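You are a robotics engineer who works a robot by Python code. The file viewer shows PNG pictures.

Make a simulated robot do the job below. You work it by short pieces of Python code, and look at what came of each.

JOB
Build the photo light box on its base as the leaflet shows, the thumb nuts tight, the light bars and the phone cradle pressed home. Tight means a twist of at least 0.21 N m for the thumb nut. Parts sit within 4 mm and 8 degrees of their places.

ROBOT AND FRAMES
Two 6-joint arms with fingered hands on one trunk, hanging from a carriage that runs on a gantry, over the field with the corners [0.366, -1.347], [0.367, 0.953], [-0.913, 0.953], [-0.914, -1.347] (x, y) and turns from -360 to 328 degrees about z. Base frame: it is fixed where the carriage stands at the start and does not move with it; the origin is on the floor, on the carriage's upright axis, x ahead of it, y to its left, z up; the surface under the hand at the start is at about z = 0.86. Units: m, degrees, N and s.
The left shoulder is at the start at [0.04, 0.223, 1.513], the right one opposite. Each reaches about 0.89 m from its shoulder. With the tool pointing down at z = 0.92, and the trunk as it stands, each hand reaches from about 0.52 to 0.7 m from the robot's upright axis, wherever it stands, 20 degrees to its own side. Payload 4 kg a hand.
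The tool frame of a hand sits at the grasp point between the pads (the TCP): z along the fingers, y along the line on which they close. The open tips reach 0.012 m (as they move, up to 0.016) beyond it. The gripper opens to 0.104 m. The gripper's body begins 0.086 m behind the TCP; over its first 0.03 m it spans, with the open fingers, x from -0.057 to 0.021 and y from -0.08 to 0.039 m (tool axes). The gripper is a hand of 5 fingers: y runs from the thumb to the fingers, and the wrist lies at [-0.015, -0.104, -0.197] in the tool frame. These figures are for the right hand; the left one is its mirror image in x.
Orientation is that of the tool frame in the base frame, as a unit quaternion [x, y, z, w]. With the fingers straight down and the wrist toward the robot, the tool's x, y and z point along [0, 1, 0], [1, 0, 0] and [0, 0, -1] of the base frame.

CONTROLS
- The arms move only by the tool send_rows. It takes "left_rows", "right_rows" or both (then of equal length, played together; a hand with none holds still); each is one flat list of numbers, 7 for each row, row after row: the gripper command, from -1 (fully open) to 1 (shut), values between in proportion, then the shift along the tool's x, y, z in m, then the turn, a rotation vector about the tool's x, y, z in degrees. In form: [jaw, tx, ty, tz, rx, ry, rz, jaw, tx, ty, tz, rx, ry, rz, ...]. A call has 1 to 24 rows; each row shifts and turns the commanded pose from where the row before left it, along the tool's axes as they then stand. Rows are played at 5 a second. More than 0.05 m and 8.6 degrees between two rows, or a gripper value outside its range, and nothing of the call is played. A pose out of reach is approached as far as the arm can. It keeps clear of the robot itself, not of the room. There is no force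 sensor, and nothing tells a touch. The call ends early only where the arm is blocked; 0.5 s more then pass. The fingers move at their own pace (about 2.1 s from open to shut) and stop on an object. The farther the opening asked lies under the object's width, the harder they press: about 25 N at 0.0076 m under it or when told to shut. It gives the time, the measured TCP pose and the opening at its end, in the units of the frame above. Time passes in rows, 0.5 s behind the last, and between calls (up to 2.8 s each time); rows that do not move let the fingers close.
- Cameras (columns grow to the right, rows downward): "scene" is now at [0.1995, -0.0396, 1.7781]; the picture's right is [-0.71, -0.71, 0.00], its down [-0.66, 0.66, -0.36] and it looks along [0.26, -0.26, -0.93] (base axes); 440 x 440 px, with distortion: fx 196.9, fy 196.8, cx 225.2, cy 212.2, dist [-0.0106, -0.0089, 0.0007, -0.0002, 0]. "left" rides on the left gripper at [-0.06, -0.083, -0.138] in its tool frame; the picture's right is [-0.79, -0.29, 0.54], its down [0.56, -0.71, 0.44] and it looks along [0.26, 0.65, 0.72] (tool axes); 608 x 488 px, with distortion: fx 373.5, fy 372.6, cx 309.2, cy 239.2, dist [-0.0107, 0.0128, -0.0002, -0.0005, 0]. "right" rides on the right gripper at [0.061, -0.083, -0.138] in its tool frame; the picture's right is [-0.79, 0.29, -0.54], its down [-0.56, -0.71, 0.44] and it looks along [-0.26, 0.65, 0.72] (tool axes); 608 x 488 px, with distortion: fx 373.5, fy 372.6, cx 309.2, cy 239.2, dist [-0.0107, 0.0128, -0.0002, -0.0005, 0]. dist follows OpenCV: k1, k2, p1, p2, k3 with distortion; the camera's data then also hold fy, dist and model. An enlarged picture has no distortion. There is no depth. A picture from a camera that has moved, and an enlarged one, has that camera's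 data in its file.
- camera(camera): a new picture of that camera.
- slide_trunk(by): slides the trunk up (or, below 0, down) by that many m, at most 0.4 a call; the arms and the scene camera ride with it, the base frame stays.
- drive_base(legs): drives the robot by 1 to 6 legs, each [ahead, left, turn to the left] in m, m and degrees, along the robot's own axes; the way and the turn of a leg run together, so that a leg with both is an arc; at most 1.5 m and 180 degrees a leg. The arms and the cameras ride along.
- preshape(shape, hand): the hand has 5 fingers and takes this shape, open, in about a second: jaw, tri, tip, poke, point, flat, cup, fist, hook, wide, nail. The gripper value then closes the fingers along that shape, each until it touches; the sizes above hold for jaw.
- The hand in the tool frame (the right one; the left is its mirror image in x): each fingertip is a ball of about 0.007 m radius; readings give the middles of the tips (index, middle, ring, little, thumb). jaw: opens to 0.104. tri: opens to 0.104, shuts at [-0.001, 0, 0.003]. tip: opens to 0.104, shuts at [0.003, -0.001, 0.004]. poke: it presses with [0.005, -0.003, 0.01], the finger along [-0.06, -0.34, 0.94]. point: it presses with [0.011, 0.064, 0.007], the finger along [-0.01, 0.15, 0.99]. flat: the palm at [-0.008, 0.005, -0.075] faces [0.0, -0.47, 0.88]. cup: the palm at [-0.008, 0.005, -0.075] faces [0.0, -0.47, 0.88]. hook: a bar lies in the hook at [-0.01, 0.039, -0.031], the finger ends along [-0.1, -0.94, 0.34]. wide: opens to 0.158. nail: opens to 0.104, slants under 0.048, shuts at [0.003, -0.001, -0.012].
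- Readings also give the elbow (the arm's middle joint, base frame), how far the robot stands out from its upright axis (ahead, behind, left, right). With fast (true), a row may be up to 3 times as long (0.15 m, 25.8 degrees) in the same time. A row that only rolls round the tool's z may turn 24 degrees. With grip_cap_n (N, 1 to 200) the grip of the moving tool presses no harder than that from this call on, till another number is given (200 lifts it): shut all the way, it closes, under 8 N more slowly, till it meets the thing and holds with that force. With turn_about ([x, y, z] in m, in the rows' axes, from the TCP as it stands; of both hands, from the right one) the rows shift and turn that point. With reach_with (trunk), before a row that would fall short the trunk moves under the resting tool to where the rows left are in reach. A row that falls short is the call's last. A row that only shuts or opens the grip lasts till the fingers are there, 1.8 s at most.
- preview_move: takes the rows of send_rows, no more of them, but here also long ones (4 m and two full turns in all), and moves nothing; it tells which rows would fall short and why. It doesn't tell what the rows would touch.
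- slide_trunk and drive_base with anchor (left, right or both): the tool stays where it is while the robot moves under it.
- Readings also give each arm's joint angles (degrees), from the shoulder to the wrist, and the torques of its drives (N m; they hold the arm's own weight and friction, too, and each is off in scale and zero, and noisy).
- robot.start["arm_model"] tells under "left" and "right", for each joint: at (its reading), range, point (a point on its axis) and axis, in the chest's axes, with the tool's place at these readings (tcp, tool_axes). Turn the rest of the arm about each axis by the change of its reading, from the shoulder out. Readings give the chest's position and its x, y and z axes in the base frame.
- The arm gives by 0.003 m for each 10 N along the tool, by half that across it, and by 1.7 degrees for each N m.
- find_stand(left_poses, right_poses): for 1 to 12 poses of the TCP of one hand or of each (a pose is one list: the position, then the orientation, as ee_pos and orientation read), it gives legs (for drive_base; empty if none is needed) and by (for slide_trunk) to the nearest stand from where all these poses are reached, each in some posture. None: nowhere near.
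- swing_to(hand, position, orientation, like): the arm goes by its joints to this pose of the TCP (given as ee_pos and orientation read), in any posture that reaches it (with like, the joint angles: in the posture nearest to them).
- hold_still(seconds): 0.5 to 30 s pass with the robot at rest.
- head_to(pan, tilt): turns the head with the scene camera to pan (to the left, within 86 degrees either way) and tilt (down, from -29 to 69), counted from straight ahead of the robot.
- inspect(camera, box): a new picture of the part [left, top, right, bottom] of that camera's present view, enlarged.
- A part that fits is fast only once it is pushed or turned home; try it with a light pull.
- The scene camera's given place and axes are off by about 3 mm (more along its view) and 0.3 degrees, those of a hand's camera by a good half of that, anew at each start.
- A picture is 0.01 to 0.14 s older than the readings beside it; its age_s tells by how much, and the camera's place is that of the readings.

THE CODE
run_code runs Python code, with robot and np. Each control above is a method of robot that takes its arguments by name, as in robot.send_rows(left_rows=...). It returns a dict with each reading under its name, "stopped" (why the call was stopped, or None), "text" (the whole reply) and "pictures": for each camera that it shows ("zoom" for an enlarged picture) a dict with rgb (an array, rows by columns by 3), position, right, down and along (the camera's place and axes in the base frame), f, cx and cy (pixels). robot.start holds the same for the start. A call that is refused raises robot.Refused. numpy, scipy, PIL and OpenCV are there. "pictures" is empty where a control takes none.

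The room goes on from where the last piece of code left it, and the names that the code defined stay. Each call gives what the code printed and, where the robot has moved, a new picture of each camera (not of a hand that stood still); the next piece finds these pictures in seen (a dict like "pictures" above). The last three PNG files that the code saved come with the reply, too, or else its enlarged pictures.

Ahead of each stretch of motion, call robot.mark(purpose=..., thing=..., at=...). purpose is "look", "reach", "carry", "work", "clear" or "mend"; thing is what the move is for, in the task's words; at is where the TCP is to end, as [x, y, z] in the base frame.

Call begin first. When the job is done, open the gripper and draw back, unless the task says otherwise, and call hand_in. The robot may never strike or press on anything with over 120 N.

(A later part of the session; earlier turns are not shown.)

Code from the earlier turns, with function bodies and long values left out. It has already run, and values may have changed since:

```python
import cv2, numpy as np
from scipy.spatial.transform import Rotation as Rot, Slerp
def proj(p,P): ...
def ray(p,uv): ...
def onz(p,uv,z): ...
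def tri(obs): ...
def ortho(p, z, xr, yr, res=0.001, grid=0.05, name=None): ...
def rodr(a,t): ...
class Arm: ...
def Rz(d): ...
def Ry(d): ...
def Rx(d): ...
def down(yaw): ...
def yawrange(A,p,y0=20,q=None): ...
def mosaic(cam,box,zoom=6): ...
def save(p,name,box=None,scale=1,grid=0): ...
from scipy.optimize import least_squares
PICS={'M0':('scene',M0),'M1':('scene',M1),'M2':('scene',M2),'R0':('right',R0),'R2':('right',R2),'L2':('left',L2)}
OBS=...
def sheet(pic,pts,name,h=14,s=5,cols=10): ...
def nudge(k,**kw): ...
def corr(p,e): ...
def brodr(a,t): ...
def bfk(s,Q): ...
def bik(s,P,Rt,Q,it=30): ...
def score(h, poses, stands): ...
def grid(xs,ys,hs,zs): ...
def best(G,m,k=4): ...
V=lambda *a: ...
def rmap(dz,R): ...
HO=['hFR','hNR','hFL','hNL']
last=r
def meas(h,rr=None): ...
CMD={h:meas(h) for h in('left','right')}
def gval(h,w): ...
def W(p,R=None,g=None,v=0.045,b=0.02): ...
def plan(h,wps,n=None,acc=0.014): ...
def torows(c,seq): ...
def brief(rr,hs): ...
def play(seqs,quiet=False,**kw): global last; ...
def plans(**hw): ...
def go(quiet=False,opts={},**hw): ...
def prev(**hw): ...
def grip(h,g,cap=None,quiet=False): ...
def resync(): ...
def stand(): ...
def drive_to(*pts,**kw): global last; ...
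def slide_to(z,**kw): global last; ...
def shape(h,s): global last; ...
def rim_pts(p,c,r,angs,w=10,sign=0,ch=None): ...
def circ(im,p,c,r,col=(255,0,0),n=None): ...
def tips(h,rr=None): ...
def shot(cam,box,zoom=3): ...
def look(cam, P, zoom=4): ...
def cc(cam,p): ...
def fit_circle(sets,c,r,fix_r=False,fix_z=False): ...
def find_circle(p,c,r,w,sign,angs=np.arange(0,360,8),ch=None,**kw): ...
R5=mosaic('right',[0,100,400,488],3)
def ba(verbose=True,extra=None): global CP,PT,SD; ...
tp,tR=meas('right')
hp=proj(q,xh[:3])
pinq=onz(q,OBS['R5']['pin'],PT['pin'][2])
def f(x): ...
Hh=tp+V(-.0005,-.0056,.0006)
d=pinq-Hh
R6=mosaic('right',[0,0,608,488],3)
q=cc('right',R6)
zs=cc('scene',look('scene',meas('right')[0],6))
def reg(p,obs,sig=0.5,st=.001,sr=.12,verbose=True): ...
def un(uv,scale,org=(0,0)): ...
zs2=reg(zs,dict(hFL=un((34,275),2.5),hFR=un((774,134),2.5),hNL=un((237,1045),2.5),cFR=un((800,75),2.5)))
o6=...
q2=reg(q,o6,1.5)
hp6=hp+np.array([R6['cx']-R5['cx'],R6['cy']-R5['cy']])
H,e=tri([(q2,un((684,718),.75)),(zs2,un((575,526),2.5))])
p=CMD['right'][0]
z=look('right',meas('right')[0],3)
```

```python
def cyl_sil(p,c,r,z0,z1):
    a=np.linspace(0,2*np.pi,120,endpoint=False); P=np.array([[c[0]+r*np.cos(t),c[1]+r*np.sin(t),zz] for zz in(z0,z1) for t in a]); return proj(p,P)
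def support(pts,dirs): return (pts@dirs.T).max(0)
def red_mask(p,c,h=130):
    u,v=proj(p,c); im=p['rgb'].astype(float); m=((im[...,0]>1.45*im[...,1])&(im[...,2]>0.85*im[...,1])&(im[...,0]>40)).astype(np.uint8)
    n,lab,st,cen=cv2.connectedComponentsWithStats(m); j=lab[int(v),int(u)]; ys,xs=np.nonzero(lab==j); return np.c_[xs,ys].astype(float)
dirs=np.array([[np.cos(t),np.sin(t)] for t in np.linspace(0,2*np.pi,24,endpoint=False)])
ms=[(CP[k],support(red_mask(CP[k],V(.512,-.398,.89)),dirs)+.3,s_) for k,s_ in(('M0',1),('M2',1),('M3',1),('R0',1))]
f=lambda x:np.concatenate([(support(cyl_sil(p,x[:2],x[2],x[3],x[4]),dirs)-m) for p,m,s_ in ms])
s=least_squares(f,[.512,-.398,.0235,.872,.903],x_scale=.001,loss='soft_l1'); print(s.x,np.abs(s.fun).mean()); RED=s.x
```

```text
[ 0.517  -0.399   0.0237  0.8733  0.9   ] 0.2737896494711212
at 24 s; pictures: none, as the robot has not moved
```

```python
d=ray(CP['R0'],(1441,193)); o=CP['R0']['position']; print('leaflet top right',o+d*(-0.524-o[1])/d[1])
robot.mark(purpose='clear',thing='turntable',at=[0.243,-0.318,0.96])
grip('right',gval('right',0.138),quiet=True)
p=CMD['right'][0]
robot.mark(purpose='reach',thing='red piece',at=[0.505,-0.399,0.95])
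go(right=[W(p+V(0,0,0.055),b=0.03),W((0.505,-0.399,0.96),g=gval('right',0.104))])
shape('right','tri')
R7=mosaic('right',[0,0,608,488],3); save(R7,'a.png',scale=.75,grid=100)
zs=look('scene',PT['pin'],6); save(zs,'b.png',scale=2)
```

```text
leaflet top right [ 0.7133 -0.524   1.1271]
["right joints allow a turn about the tool's z of: [110.0, -60.0]"]
right t 27.9 p [ 0.506  -0.3989  0.9602] err mm [1.  0.1 0.2] deg [ 0.1  0.1 -0. ] open 0.105 q [16.4, 14.4, 0.0, 71.1, 17.6, -51.2, -6.1] tq [9.16, 3.56, -0.52, 7.61, -0.83, 1.22, 0.05]
tri 0.0948 [[0.0116, 0.0584, 0.0033], [-0.0101, 0.0587, 0.0043], [-0.026, -0.0071, -0.0507], [-0.0426, -0.0097, -0.0568], [0.0003, -0.0595, 0.001]]
at 31 s; pictures: scene, right, a.png, b.png
```

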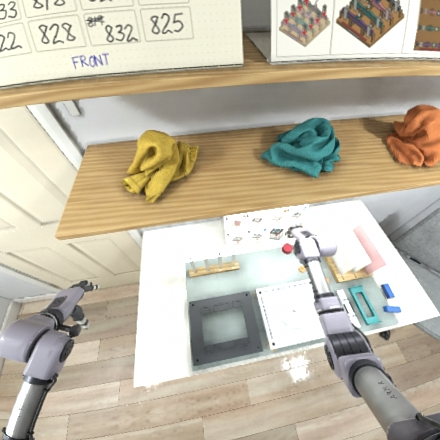

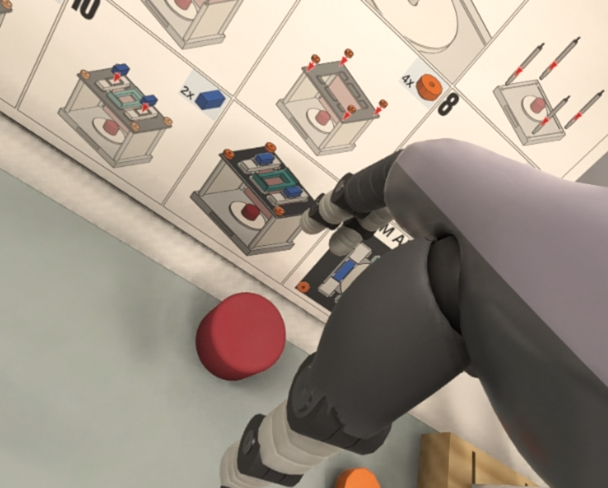

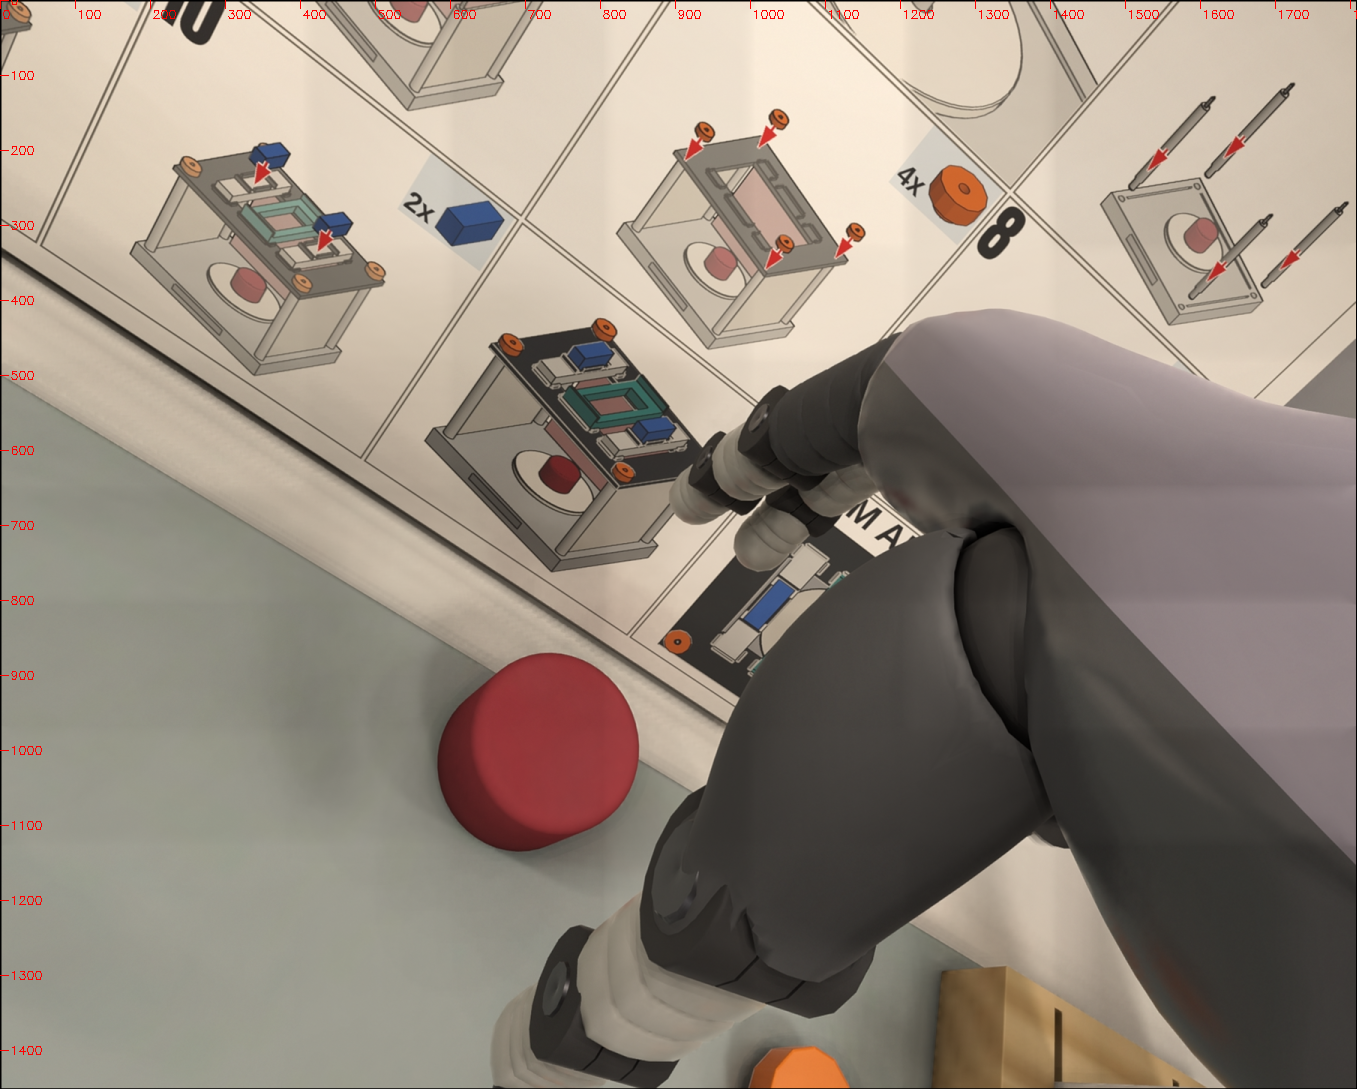

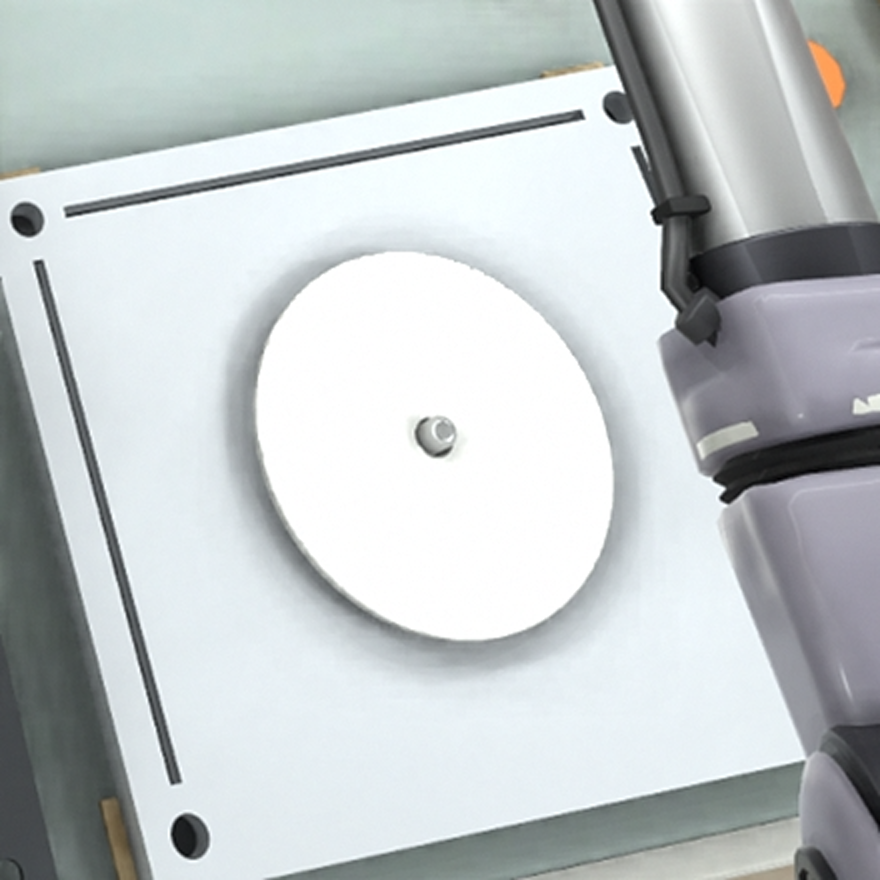

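```python
def cyl_sil(p,c,r,z0,z1,ch=0.002,n=(0,0)):
    a=np.linspace(0,2*np.pi,120,endpoint=False); P=[]
    for ph in np.linspace(0,np.pi/2,4):
        rr=r-ch+ch*np.cos(ph)
        for zz in(z0+ch-ch*np.sin(ph),z1-ch+ch*np.sin(ph)): P.append(np.c_[rr*np.cos(a),rr*np.sin(a),np.full(120,zz-(z0+z1)/2)])
    P=Rot.from_rotvec([n[0],n[1],0]).apply(np.vstack(P))+V(c[0],c[1],(z0+z1)/2)
    return proj(p,P)
q=cc('right',R7); m7=support(red_mask(q,V(.517,-.399,.89)),dirs)+.3
f=lambda x:np.concatenate([(support(cyl_sil(p,x[:2],x[2],x[3],x[4]),dirs)-m) for p,m,s_ in ms]+[support(cyl_sil(q,x[5:7],x[2],x[3],x[4]),dirs)-m7])
s=least_squares(f,[.517,-.399,.0237,.872,.902,.517,-.399],x_scale=.001,loss='soft_l1'); print(s.x,np.abs(s.fun).mean()); RED=s.x
def off(h): return meas(h)[0]-CMD[h][0]
robot.mark(purpose='reach',thing='red piece',at=[0.517,-0.399,0.896])
t=V(RED[5],RED[6],0.8955)-off('right')
go(right=[W(t+V(0,0,0.03),g=gval('right',0.066)),W(t,v=0.015)]); print(tips('right'))
```

```text
[ 0.5169 -0.3989  0.0239  0.8723  0.9016  0.5174 -0.3989] 0.3082941028460032
["right joints allow a turn about the tool's z of: [70.0, -30.0]"]
right t 32.8 p [ 0.5192 -0.3984  0.8949] err mm [ 1.7  0.2 -1. ] deg [ 0.2  0.  -0. ] open 0.0643 q [23.7, 12.0, 0.0, 49.0, 19.7, -37.1, -13.2] tq [10.53, 3.36, -0.23, 6.98, -0.73, 0.9, 0.07]
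[[ 0.5585 -0.3889  0.8913]
 [ 0.5589 -0.4086  0.8912]
 [ 0.5123 -0.4246  0.9495]
 [ 0.5095 -0.4407  0.9564]
 [ 0.4794 -0.3981  0.8921]]
at 33 s; pictures: scene, right
```

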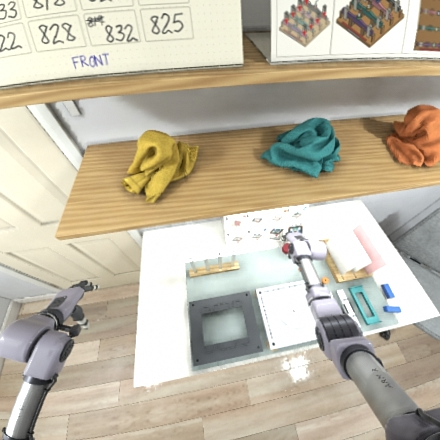

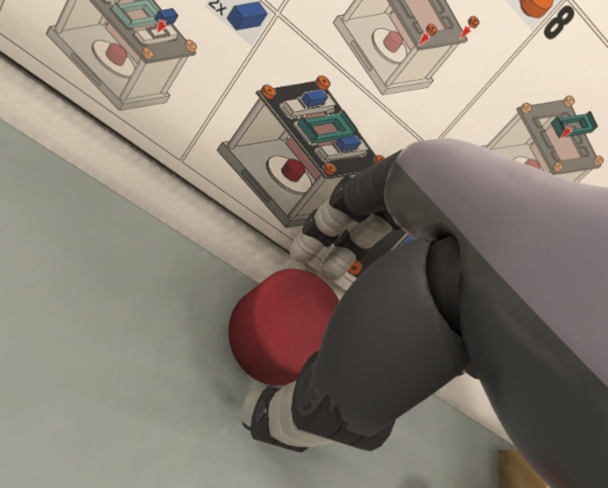

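```python
go(right=[W(CMD['right'][0]+V(-0.001,0,-0.0015),g=gval('right',0.058))],quiet=True)
grip('right',1,15); gp=meas('right')[0]; print(last['right_fingertips'])
robot.mark(purpose='carry',thing='red piece',at=[0.243,-0.322,0.935])
p=CMD['right'][0]; t=V(0.2431,-0.3218,0.952)-V(0.001,0.0005,-0.0007)
go(right=[W(p+V(0,0,0.015),v=0.015),W(p+V(-0.01,0,0.07),b=0.035),W(t+V(0,0,0.015),b=0.012),W(t,v=0.012)])
R8=mosaic('right',[0,0,420,488],3); Z8=look('scene',meas('right')[0],6)
save(R8,'a.png',grid=100); save(Z8,'b.png',scale=2.5,grid=50)
```

```text
["right joints allow a turn about the tool's z of: [70.0, -30.0]"]
right t 35.2 p [ 0.5178 -0.3979  0.8941] err mm [ 1.3  0.7 -0.3] deg [ 0.2  0.  -0. ] open 0.0392 q [23.5, 12.0, 0.0, 49.1, 19.7, -37.0, -13.2] tq [10.58, 3.77, -0.64, 6.78, -0.66, 1.03, 0.05]
[[0.008, 0.0267, 0.004], [-0.0099, 0.0276, 0.0045], [-0.0264, -0.0071, -0.0624], [-0.0417, -0.0106, -0.0659], [0.0003, -0.0288, 0.0033]]
["right joints allow a turn about the tool's z of: [80.0, -120.0]"]
right t 38.2 p [ 0.2427 -0.3227  0.9503] err mm [ 0.6 -0.4 -2.4] deg [ 0.2  0.  -0. ] open 0.0391 q [-30.9, 9.9, 0.0, 115.4, 5.1, -47.3, 5.6] tq [0.5, 2.3, -0.57, 7.6, -0.77, 1.05, -0.02]
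at 38 s; pictures: scene, right, a.png, b.png
```

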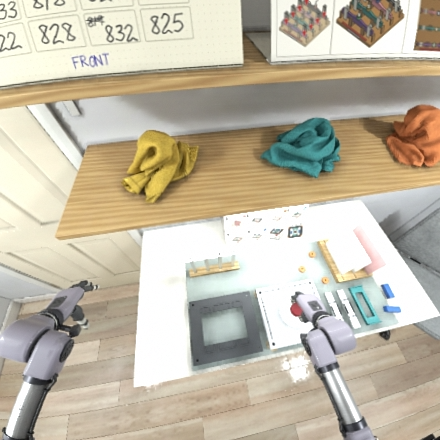

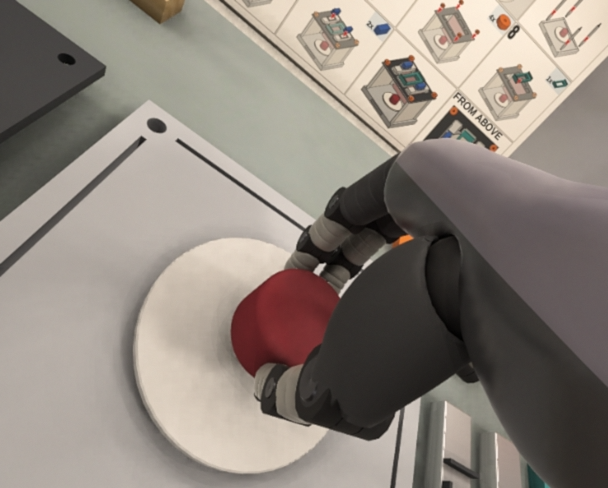

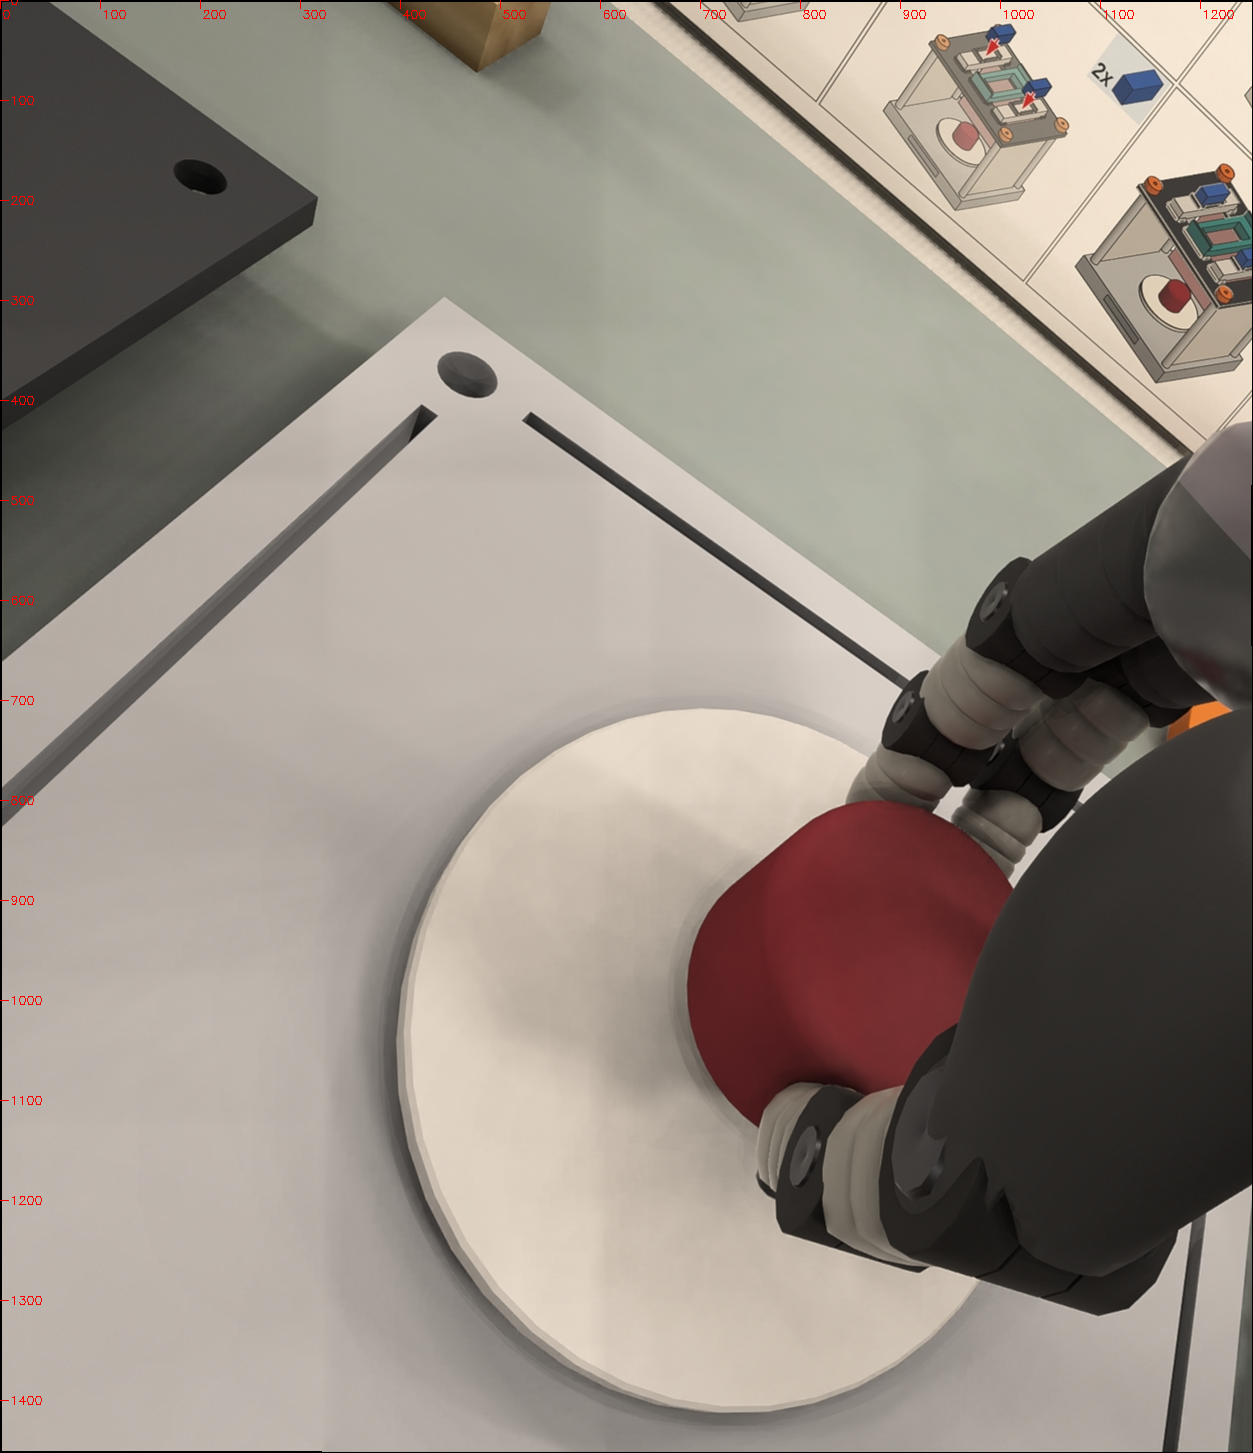

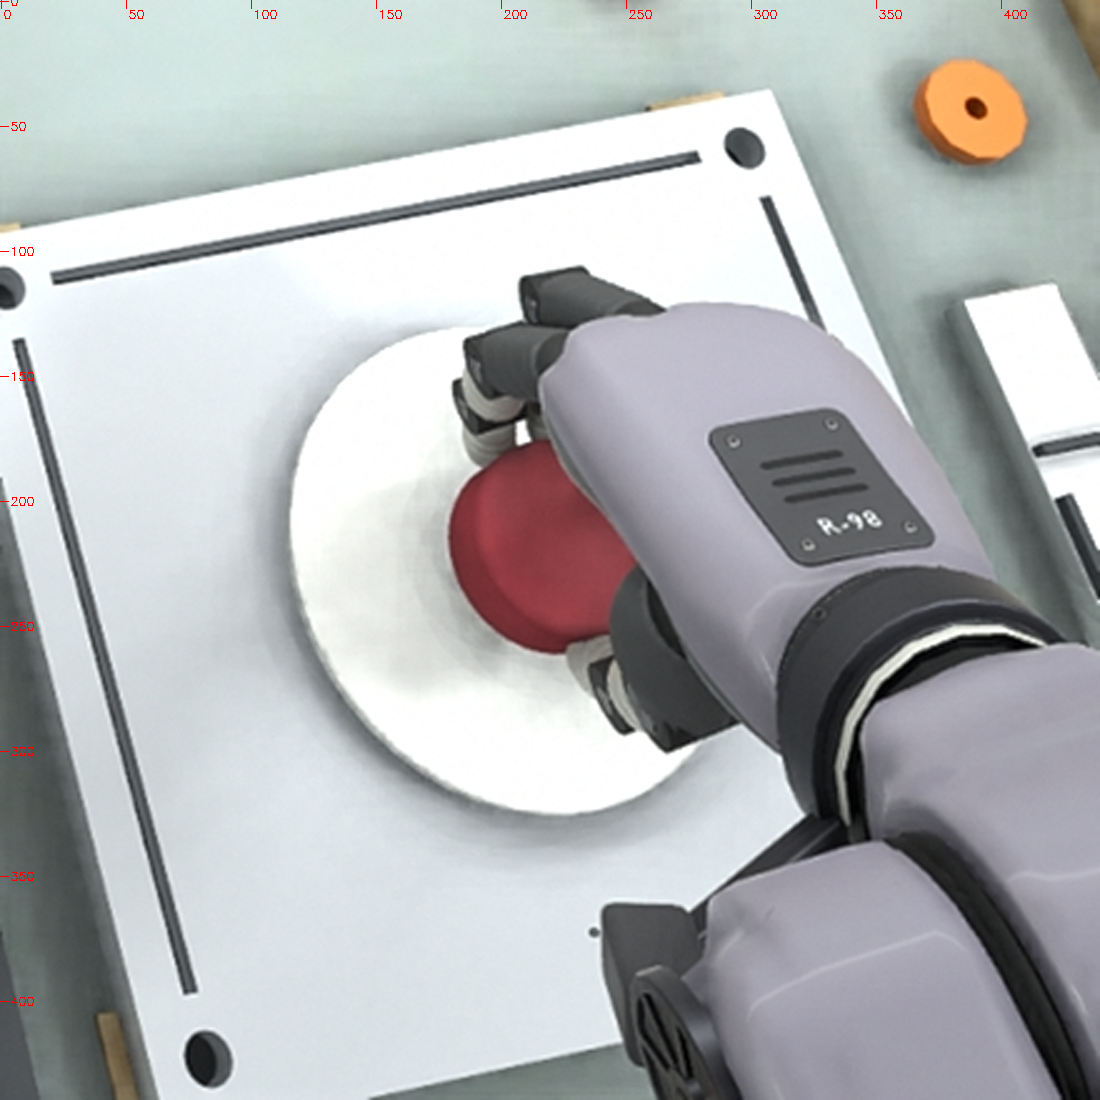

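```python
o8=dict(hFL=(467,374.5),cFL=(444,297),lFR=(200,176.5),kFR=(317.5,197),rkNRb=(477,72))
PICS['R8']=('right',R8); OBS['R8']=o8
q2=reg(cc('right',R8),o8,1.5)
zs2=reg(cc('scene',Z8),dict(hFR=un((744,148),2.5),hNL=un((208,1058),2.5),cFR=un((770,89),2.5),nut3=un((975,108),2.5)))
def dd(a,b): t=np.radians(np.arange(a,b+1,10)); return np.c_[np.cos(t),np.sin(t)]
c0=V(.243,-.322,.945); d1=dd(150,290); d2=dd(95,255)
m1=support(red_mask(q2,c0),d1)+.3; m2=support(red_mask(zs2,c0+V(0,.01,0)),d2)+.3
def f(x): return np.r_[(support(cyl_sil(q2,x[:2],.0239,x[2],x[2]+.0293,n=x[3:]),d1)-m1)/1.5,(support(cyl_sil(zs2,x[:2],.0239,x[2],x[2]+.0293,n=x[3:]),d2)-m2)/.5,x[3:]/.03]
s=least_squares(f,[.243,-.322,.929,0,0],x_scale=.001,loss='soft_l1'); print(s.x,np.degrees(s.x[3:]),np.abs(s.fun).mean())
bot=Rot.from_rotvec([s.x[3],s.x[4],0]).apply(V(0,0,-.0146))+V(s.x[0],s.x[1],s.x[2]+.0146); print('bottom centre',bot,'pin',PT['pin'])
print('disc',fit_circle([(q2,rim_pts(q2,V(.2431,-.3218,.9135),.06,np.arange(10,70,4),12,-1)),(zs2,rim_pts(zs2,V(.2431,-.3218,.9135),.06,np.arange(20,60,4),4,-1)),(q2,rim_pts(q2,V(.2431,-.3218,.9135),.059,np.arange(100,190,4),7,-1))],V(.2431,-.3218,.9135),.0594,fix_r=True))
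```

```text
reg t [ 0.2 -0.7  0.2] r [ 0.01 -0.03 -0.05] res [ 0.9 -0.4  0.6 -0.5  0.4 -0.3 -0.7  0.1 -1.5  1. ]
reg t [-0.2  0.  -0.4] r [-0.01  0.03  0.03] res [-0.  -0.1 -0.2  0.1  0.2  0.3  0.  -0.3]
[ 0.2413 -0.3228  0.9288 -0.0244  0.0127] [-1.3956  0.7269] 0.7289942019336915
bottom centre [ 0.2411 -0.3232  0.9289] pin [ 0.2431 -0.3217  0.9251]
disc (array([ 0.2433, -0.3217,  0.9115,  0.0594]), np.float64(0.08553699328332429))
at 38 s; pictures: none, as the robot has not moved
```

```python
p=CMD['right'][0]+V(0.0018,0.0012,0)
go(right=[W(p+V(0,0,-0.001),v=0.004,b=0.001),W(p+V(0,0,-0.008),v=0.004),W(p+V(0,0,-0.0185),v=0.005)]); print(last['right_fingertips'])
R9=mosaic('right',[0,0,420,488],3); Z9=look('scene',meas('right')[0],6)
q2=cc('right',R9); zs2=cc('scene',Z9); c0=V(.243,-.322,.93)
m1=support(red_mask(q2,c0),d1)+.3; m2=support(red_mask(zs2,c0+V(0,.01,0)),d2)+.3
s=least_squares(f,[.243,-.322,.912,0,0],x_scale=.001,loss='soft_l1'); print(s.x,np.degrees(s.x[3:]),np.abs(s.fun).mean())
save(R9,'a.png',box=(350,650,1150,1400))
```

```text
["right joints allow a turn about the tool's z of: [140.0, -130.0]"]
right t 39.5 p [ 0.2455 -0.3225  0.9349] err mm [ 1.6 -1.4  0.7] deg [ 0.2  0.  -0. ] open 0.0392 q [-29.8, 8.9, 0.0, 111.7, 5.1, -44.8, 4.5] tq [0.43, 1.7, -0.26, 6.82, -0.85, 1.21, -0.02]
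[[0.0078, 0.0256, 0.0039], [-0.0098, 0.0254, 0.0037], [-0.0273, -0.0054, -0.0661], [-0.0427, -0.0081, -0.0699], [0.0003, -0.0288, 0.0033]]
[ 0.2439 -0.3221  0.9112 -0.0142  0.0004] [-0.8108  0.0239] 1.0925754697352013
at 40 s; pictures: scene, right, a.png
```

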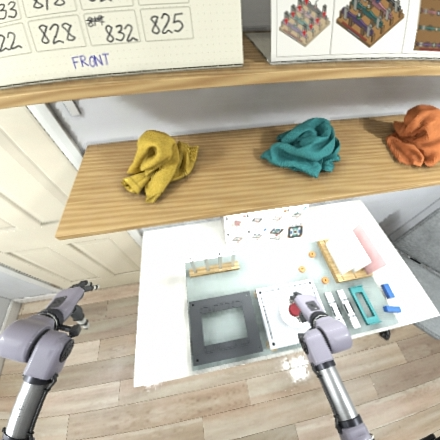

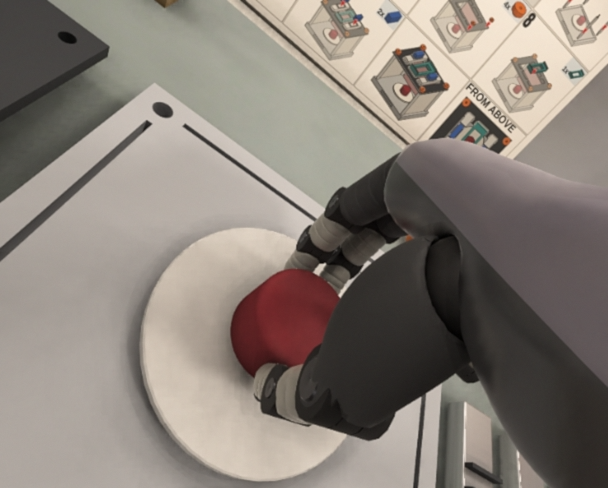

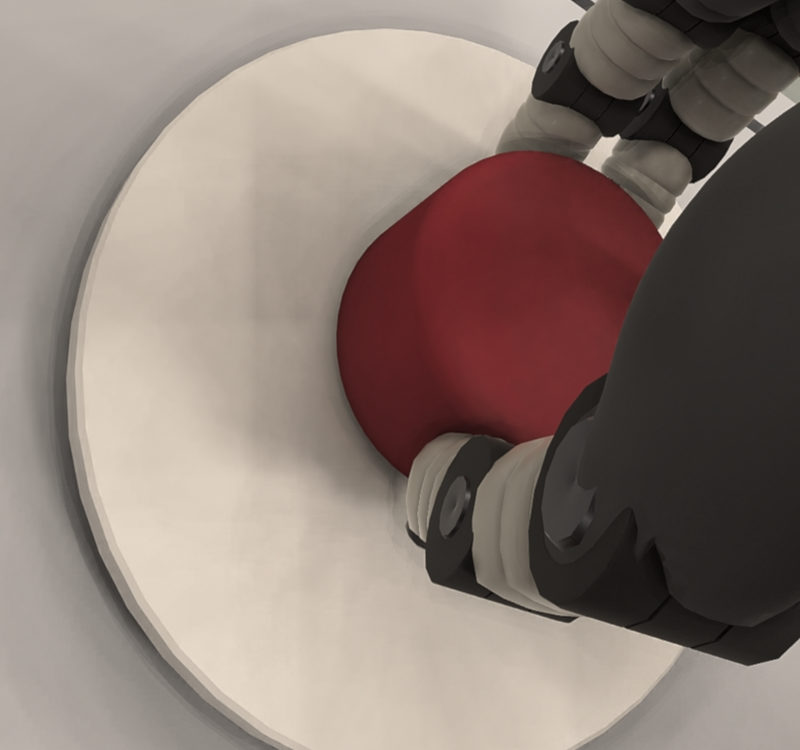

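```python
go(right=[W(CMD['right'][0]+V(-0.0004,0,-0.002),v=0.003)])
robot.mark(purpose='clear',thing='red piece',at=[0.26,-0.32,1.0])
grip('right',gval('right',0.06),quiet=True)
G=grid(np.arange(-0.26,-0.1,0.02),np.arange(0.0,0.31,0.04),[0,-12,-24],[1.513,1.545])
def bestyaw(h,P,zs,G,yaws): 
    m=np.array([score(h,[(V(P[0],P[1],z_),down(y)) for z_ in zs],G) for y in yaws]); return m.max(0),np.array(yaws)[m.argmax(0)]
res={}
for k in('p4','p3','p2','p1'): res[k]=bestyaw('right',PT[k],(1.028,1.075),G,[-20,0,20])
for k in HO: res[k]=bestyaw('right',PT[k],(1.03,1.07),G,[-60,-40,-20,0,20,40,60])
m=np.min([v[0] for v in res.values()],0)
for j in np.argsort(-m)[:6]: print(G[j],{k:(round(v[0][j],2),int(v[1][j])) for k,v in res.items()})
k0=np.nonzero((G[:,2]==0)&(G[:,3]==1.513))[0]
for j in k0[np.argsort(-m[k0])[:4]]: print(G[j],{k:(round(v[0][j],2),int(v[1][j])) for k,v in res.items()})
```

```text
["right joints allow a turn about the tool's z of: [140.0, -130.0]"]
right t 39.9 p [ 0.2454 -0.3226  0.9345] err mm [ 1.9 -1.5  2.3] deg [ 0.1 -0.1 -0. ] open 0.0391 q [-29.9, 8.9, 0.0, 111.6, 5.1, -44.4, 4.5] tq [0.19, 2.07, -0.52, 5.29, -0.72, 0.53, -0.07]
[-0.2    0.2    0.     1.545] {'p4': (np.float64(1.25), 0), 'p3': (np.float64(1.37), 0), 'p2': (np.float64(1.23), 20), 'p1': (np.float64(0.87), 20), 'hFR': (np.float64(1.19), -40), 'hNR': (np.float64(1.06), -60), 'hFL': (np.float64(2.27), -20), 'hNL': (np.float64(1.85), -60)}
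[-0.22   0.2    0.     1.513] {'p4': (np.float64(1.19), 0), 'p3': (np.float64(1.32), 0), 'p2': (np.float64(1.17), 20), 'p1': (np.float64(0.88), 20), 'hFR': (np.float64(1.21), -40), 'hNR': (np.float64(0.82), -60), 'hFL': (np.float64(2.33), -20), 'hNL': (np.float64(1.72), -60)}
[-0.18   0.2    0.     1.545] {'p4': (np.float64(1.58), 0), 'p3': (np.float64(1.48), 20), 'p2': (np.float64(1.26), 20), 'p1': (np.float64(0.83), 20), 'hFR': (np.float64(1.38), -40), 'hNR': (np.float64(0.79), 40), 'hFL': (np.float64(2.28), -20), 'hNL': (np.float64(1.69), -60)}
[-0.18   0.24   0.     1.545] {'p4': (np.float64(1.46), -20), 'p3': (np.float64(1.62), 0), 'p2': (np.float64(1.51), 20), 'p1': (np.float64(1.12), 20), 'hFR': (np.float64(0.95), -40), 'hNR': (np.float64(0.75), -60), 'hFL': (np.float64(2.25), -20), 'hNL': (np.float64(1.6), -60)}
[-0.18   0.2    0.     1.513] {'p4': (np.float64(1.81), 0), 'p3': (np.float64(1.7), 20), 'p2': (np.float64(1.25), 20), 'p1': (np.float64(0.79), 20), 'hFR': (np.float64(1.54), -60), 'hNR': (np.float64(0.75), 60), 'hFL': (np.float64(2.26), -40), 'hNL': (np.float64(1.34), -60)}
[-0.14   0.2    0.     1.545] {'p4': (np.float64(1.88), 0), 'p3': (np.float64(1.71), 20), 'p2': (np.float64(1.22), 20), 'p1': (np.float64(0.73), 20), 'hFR': (np.float64(1.68), -60), 'hNR': (np.float64(0.75), 60), 'hFL': (np.float64(2.22), -40), 'hNL': (np.float64(1.37), -60)}
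[-0.22   0.2    0.     1.513] {'p4': (np.float64(1.19), 0), 'p3': (np.float64(1.32), 0), 'p2': (np.float64(1.17), 20), 'p1': (np.float64(0.88), 20), 'hFR': (np.float64(1.21), -40), 'hNR': (np.float64(0.82), -60), 'hFL': (np.float64(2.33), -20), 'hNL': (np.float64(1.72), -60)}
[-0.18   0.2    0.     1.513] {'p4': (np.float64(1.81), 0), 'p3': (np.float64(1.7), 20), 'p2': (np.float64(1.25), 20), 'p1': (np.float64(0.79), 20), 'hFR': (np.float64(1.54), -60), 'hNR': (np.float64(0.75), 60), 'hFL': (np.float64(2.26), -40), 'hNL': (np.float64(1.34), -60)}
[-0.2    0.2    0.     1.513] {'p4': (np.float64(1.54), 0), 'p3': (np.float64(1.43), 20), 'p2': (np.float64(1.26), 20), 'p1': (np.float64(0.84), 20), 'hFR': (np.float64(1.4), -40), 'hNR': (np.float64(0.69), 60), 'hFL': (np.float64(2.27), -20), 'hNL': (np.float64(1.53), -60)}
[-0.24   0.2    0.     1.513] {'p4': (np.float64(0.71), -20), 'p3': (np.float64(0.89), 0), 'p2': (np.float64(0.9), 0), 'p1': (np.float64(0.69), 0), 'hFR': (np.float64(0.93), -40), 'hNR': (np.float64(1.11), -60), 'hFL': (np.float64(2.31), -20), 'hNL': (np.float64(1.73), -60)}
at 41 s; pictures: scene, right
```

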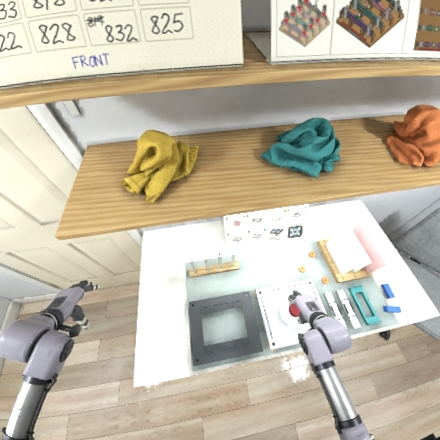

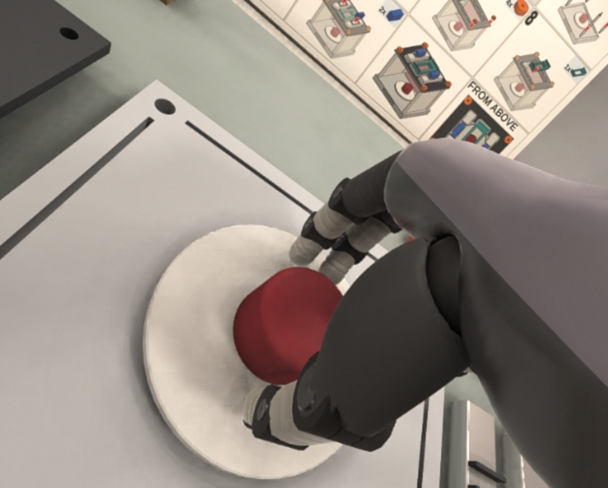

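```python
robot.mark(purpose='clear',thing='red piece',at=[0.36,-0.32,1.03])
p=CMD['right'][0]
go(right=[W(p+V(0,0,0.05),b=0.03),W((0.38,-0.315,1.04))],quiet=True)
robot.mark(purpose='reach',thing='post',at=[0.4775,-0.1146,1.09])
drive_to((-0.21,0.19))
go(right=[W((0.40,-0.115,1.10),down(0),g=gval('right',0.05),b=0.05),W((0.4765,-0.113,1.09))])
R10=mosaic('right',[0,100,420,488],3); M10=mosaic('scene',[215,195,400,320])
save(R10,'a.png',grid=100); save(M10,'b.png',grid=100)
```

```text
stand [-0.2098  0.1886 -0.0974  1.5129]
left t 45.2 p [0.2059 0.5892 1.0998] err mm [0. 0. 0.] deg [0. 0. 0.] open 0.1037 q [-16.8, 42.4, 0.0, 122.9, 26.3, -63.9, 24.1] tq [10.21, 10.74, -0.81, 8.46, -1.27, 0.66, 0.15]
right t 45.2 p [ 0.2329 -0.1141  1.0397] err mm [0. 0. 0.] deg [0. 0. 0.] open 0.0608 q [-6.5, 7.6, 0.0, 114.2, 5.9, -70.6, 3.2] tq [5.18, 2.12, -0.43, 7.18, -0.78, 1.0, 0.07]
["right joints allow a turn about the tool's z of: [80.0, -50.0]"]
right t 47.5 p [ 0.4752 -0.1122  1.0909] err mm [-1.3  0.8  0.9] deg [0.1 0.1 0. ] open 0.0504 q [37.8, 3.4, 0.0, 63.1, 3.9, -64.0, -1.8] tq [13.43, 0.95, -0.32, 7.77, -0.92, 1.17, 0.1]
at 47 s; pictures: scene, right, left, a.png, b.png
```

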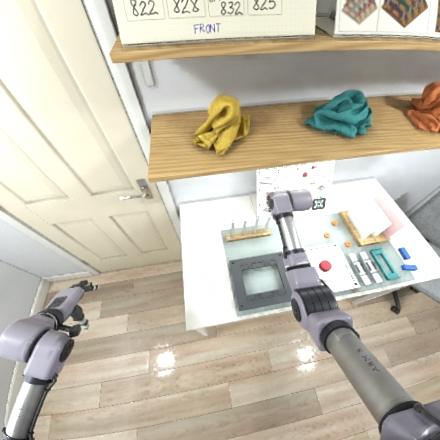

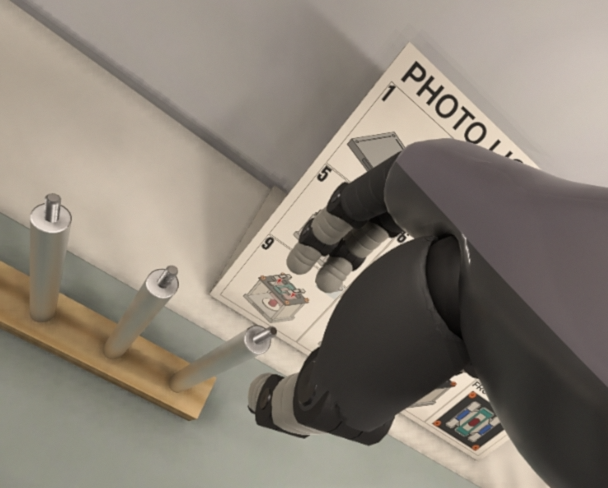

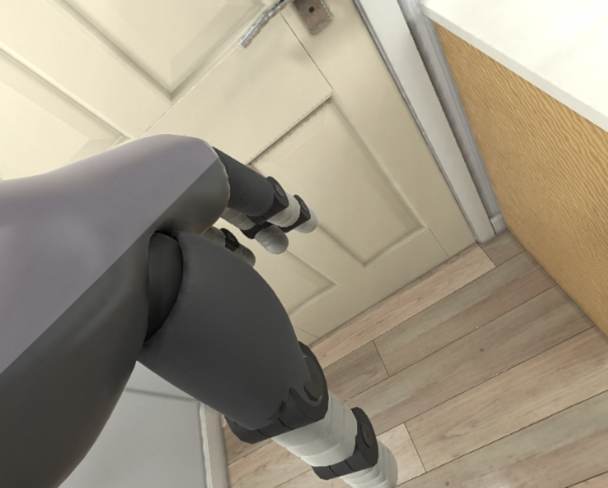

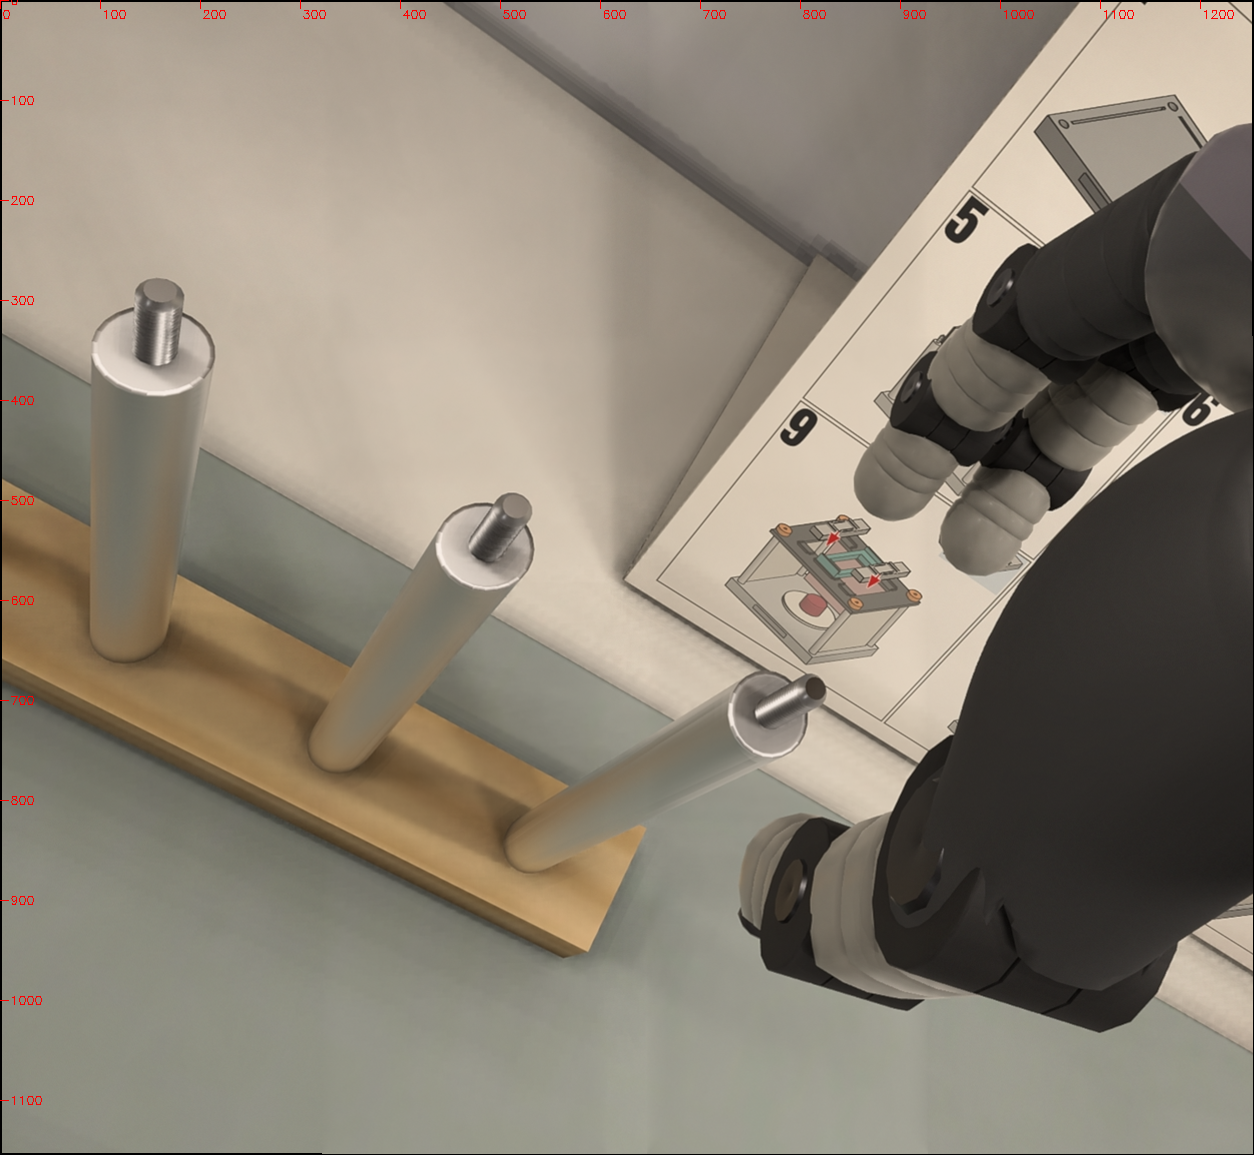

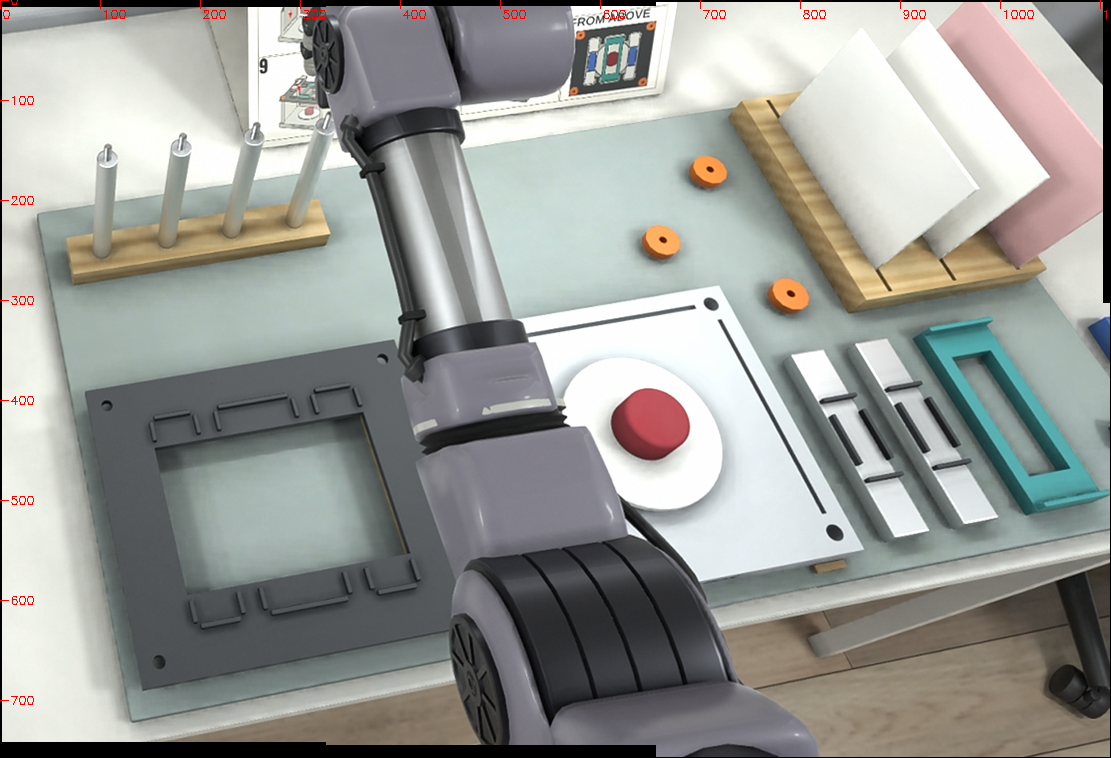

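```python
PICS['R10']=('right',R10); PICS['M10']=('scene',M10)
OBS['R10']=dict(p2=(160,291),p3=(513,505),p4=(815,689),rkNR=(588,951),rkFR=(646,828),leafL=(624,579))
OBS['M10']=dict(hFR=(710.5,303),hNR=(835,532),lFL=(106.5,405),lFR=(382,358),lNL=(159,662),nut1=(662.5,240),nut2=(710,169),nut3=(790.5,293.5),cFR=(719,285.5),cNR=(863.5,550),kFL=(85,391),kNL=(143,689),w1F=(861,29),w2F=(922,19),w1N=(977,188),w2N=(1048,177))
def ex(X):
    n=np.linalg.norm
    return [(n(X['hFR']-X['hFL'])-.23)/.0002,(n(X['hNR']-X['hNL'])-.23)/.0002,(n(X['hFR']-X['hNR'])-.19)/.0002,(n(X['hFL']-X['hNL'])-.19)/.0002]
ba(extra=ex)
for n in('p1','p2','p3','p4','pin','hFR','hNL','hFL','hNR','rkNR','rkNRb','nut1'): print(n,PT[n],(SD[n]*1000).round(1))
q=CP['R10']
for k,uv in(('p2',(153,351)),('p3',(484,546)),('p4',(768,714))):
    zz=np.arange(1.03,1.06,.0002); e=[np.linalg.norm(proj(q,V(*PT[k][:2],z_))-uv) for z_ in zz]; zs_=zz[np.argmin(e)]
    print(k,'shoulder z',zs_,min(e),find_circle(q,V(*PT[k][:2],zs_),.009,8,0))
print('tcp',meas('right')[0],'p4 in this picture',onz(cc('right',R10),(815,689),PT['p4'][2]))
```

```text
scene t mm [-0.3  3.2 -1.5] r deg [-0.15 -0.08 -0.23] sd [1.2 1.2 1.6]
left t mm [-1.5  0.4  2.1] r deg [ 0.02 -0.13  0.02] sd [1.2 1.1 1.7]
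right t mm [2.3 0.  1.5] r deg [-0.02  0.03  0.15] sd [1.1 1.  1.5]
M0 E [ 0.3 -0.1  0.2] [ 0.02  0.   -0.01] rms 0.44 {}
M1 E [-0.   0.3  0. ] [-0.01 -0.   -0.02] rms 0.43 {}
M2 E [-0.3  0.1  0.1] [-0.02 -0.01 -0.01] rms 0.44 {}
R0 E [-0.2 -0.4  0.2] [ 0.03 -0.02  0.02] rms 0.63 {}
R2 E [ 0.6  0.2 -0. ] [-0.05  0.06  0.03] rms 0.80 {}
L2 E [-0.4  0.1  0.3] [ 0.01 -0.06  0.01] rms 0.59 {}
R3 E [-0.2  0.1  0.5] [0.   0.   0.02] rms 0.61 {}
M3 E [-0.1 -0.2 -0.3] [-0.02 -0.   -0.  ] rms 0.41 {}
R4 E [ 0.8  1.2 -0.2] [-0.06  0.04 -0.01] rms 1.10 {}
R5 E [-0.4 -0.7 -0.3] [ 0.04 -0.03  0.02] rms 0.23 {}
R6 E [-0.2 -0.4  0. ] [-0.   -0.03 -0.  ] rms 0.47 {}
R8 E [ 0.2 -0.3 -0.1] [ 0.05 -0.01 -0.01] rms 0.41 {}
R10 E [0.  0.3 0.2] [-0.03  0.   -0.  ] rms 0.37 {}
M10 E [0.  0.2 0. ] [0.01 0.   0.01] rms 0.78 {'w2F': [3.7, 0.0]}
iters 4 chi2 139.4 n 493
p1 [0.4785 0.0597 1.0614] [1.2 1.1 1.5]
p2 [0.4784 0.0016 1.0614] [1.2 1.1 1.5]
p3 [ 0.4783 -0.056   1.0614] [1.2 1.1 1.6]
p4 [ 0.4781 -0.1143  1.0614] [1.2 1.1 1.5]
pin [ 0.2432 -0.3218  0.9249] [1.3 1.2 2.2]
hFR [ 0.3381 -0.437   0.8982] [1.3 1.1 1.5]
hNL [ 0.1483 -0.207   0.8982] [1.3 1.1 1.5]
hFL [ 0.3383 -0.207   0.8982] [1.3 1.1 1.5]
hNR [ 0.1481 -0.437   0.8982] [1.3 1.1 1.5]
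rkNR [ 0.4605 -0.1422  0.894 ] [1.3 1.1 1.8]
rkNRb [ 0.4606 -0.142   0.8727] [1.4 1.1 1.7]
nut1 [ 0.407  -0.4328  0.8874] [1.4 1.1 1.6]
p2 shoulder z 1.0431999999999986 1.520951272240902 (array([0.4787, 0.0018, 1.0432, 0.0079]), np.float64(0.096366573097929))
p3 shoulder z 1.0433999999999986 0.3445360757022618 (array([ 0.4786, -0.0563,  1.0434,  0.0078]), np.float64(0.10072882973030661))
p4 shoulder z 1.0433999999999986 0.12082239523912174 (array([ 0.4786, -0.1143,  1.0434,  0.0079]), np.float64(0.12459653262864284))
tcp [ 0.4752 -0.1122  1.0909] p4 in this picture [ 0.4784 -0.1142  1.0614]
at 47 s; pictures: none, as the robot has not moved
```

```python
t=V(0.4780,-0.1130,1.029)-V(-0.0008,0.0005,0.0004)
go(right=[W(t+V(0,0,0.04),g=gval('right',0.04)),W(t,g=gval('right',0.032),v=0.02)])
grip('right',1,20); print(last['right_fingertips']); GP=meas('right')[0]
Za=mosaic('right',[120,240,400,460],4); save(Za,'a.png',grid=100)
robot.mark(purpose='carry',thing='post',at=[0.338,-0.437,1.033])
go(right=[W(t+V(0,0,0.035),v=0.012)])
Zb=mosaic('right',[120,240,400,460],4); save(Zb,'b.png',grid=100)
```

```text
["right joints allow a turn about the tool's z of: [60.0, -40.0]"]
right t 49.0 p [ 0.477  -0.1132  1.028 ] err mm [-1.8  0.3 -0.6] deg [ 0.2  0.  -0. ] open 0.0299 q [38.6, 3.2, 0.0, 50.4, 4.1, -52.1, -2.7] tq [13.75, 0.96, -0.29, 8.15, -0.89, 1.14, 0.08]
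["right joints allow a turn about the tool's z of: [60.0, -40.0]"]
right t 50.7 p [ 0.477  -0.1133  1.0279] err mm [-1.8  0.2 -0.7] deg [ 0.  0. -0.] open 0.0084 q [38.5, 3.2, 0.0, 50.5, 4.1, -52.1, -2.6] tq [13.65, 1.31, -0.34, 7.99, -0.82, 0.97, 0.04]
[[0.0057, 0.0109, 0.0047], [-0.0102, 0.0106, 0.0044], [-0.0262, -0.0066, -0.0601], [-0.0418, -0.0103, -0.0664], [-0.0003, -0.0116, 0.0027]]
["right joints allow a turn about the tool's z of: [70.0, -50.0]"]
right t 52.0 p [ 0.4787 -0.1127  1.0657] err mm [-0.1  0.8  2.1] deg [ 0.  0. -0.] open 0.0076 q [38.0, 3.3, 0.0, 57.9, 4.0, -59.0, -2.1] tq [13.67, 0.9, -0.33, 8.36, -0.9, 1.08, 0.07]
at 52 s; pictures: scene, right, a.png, b.png
```

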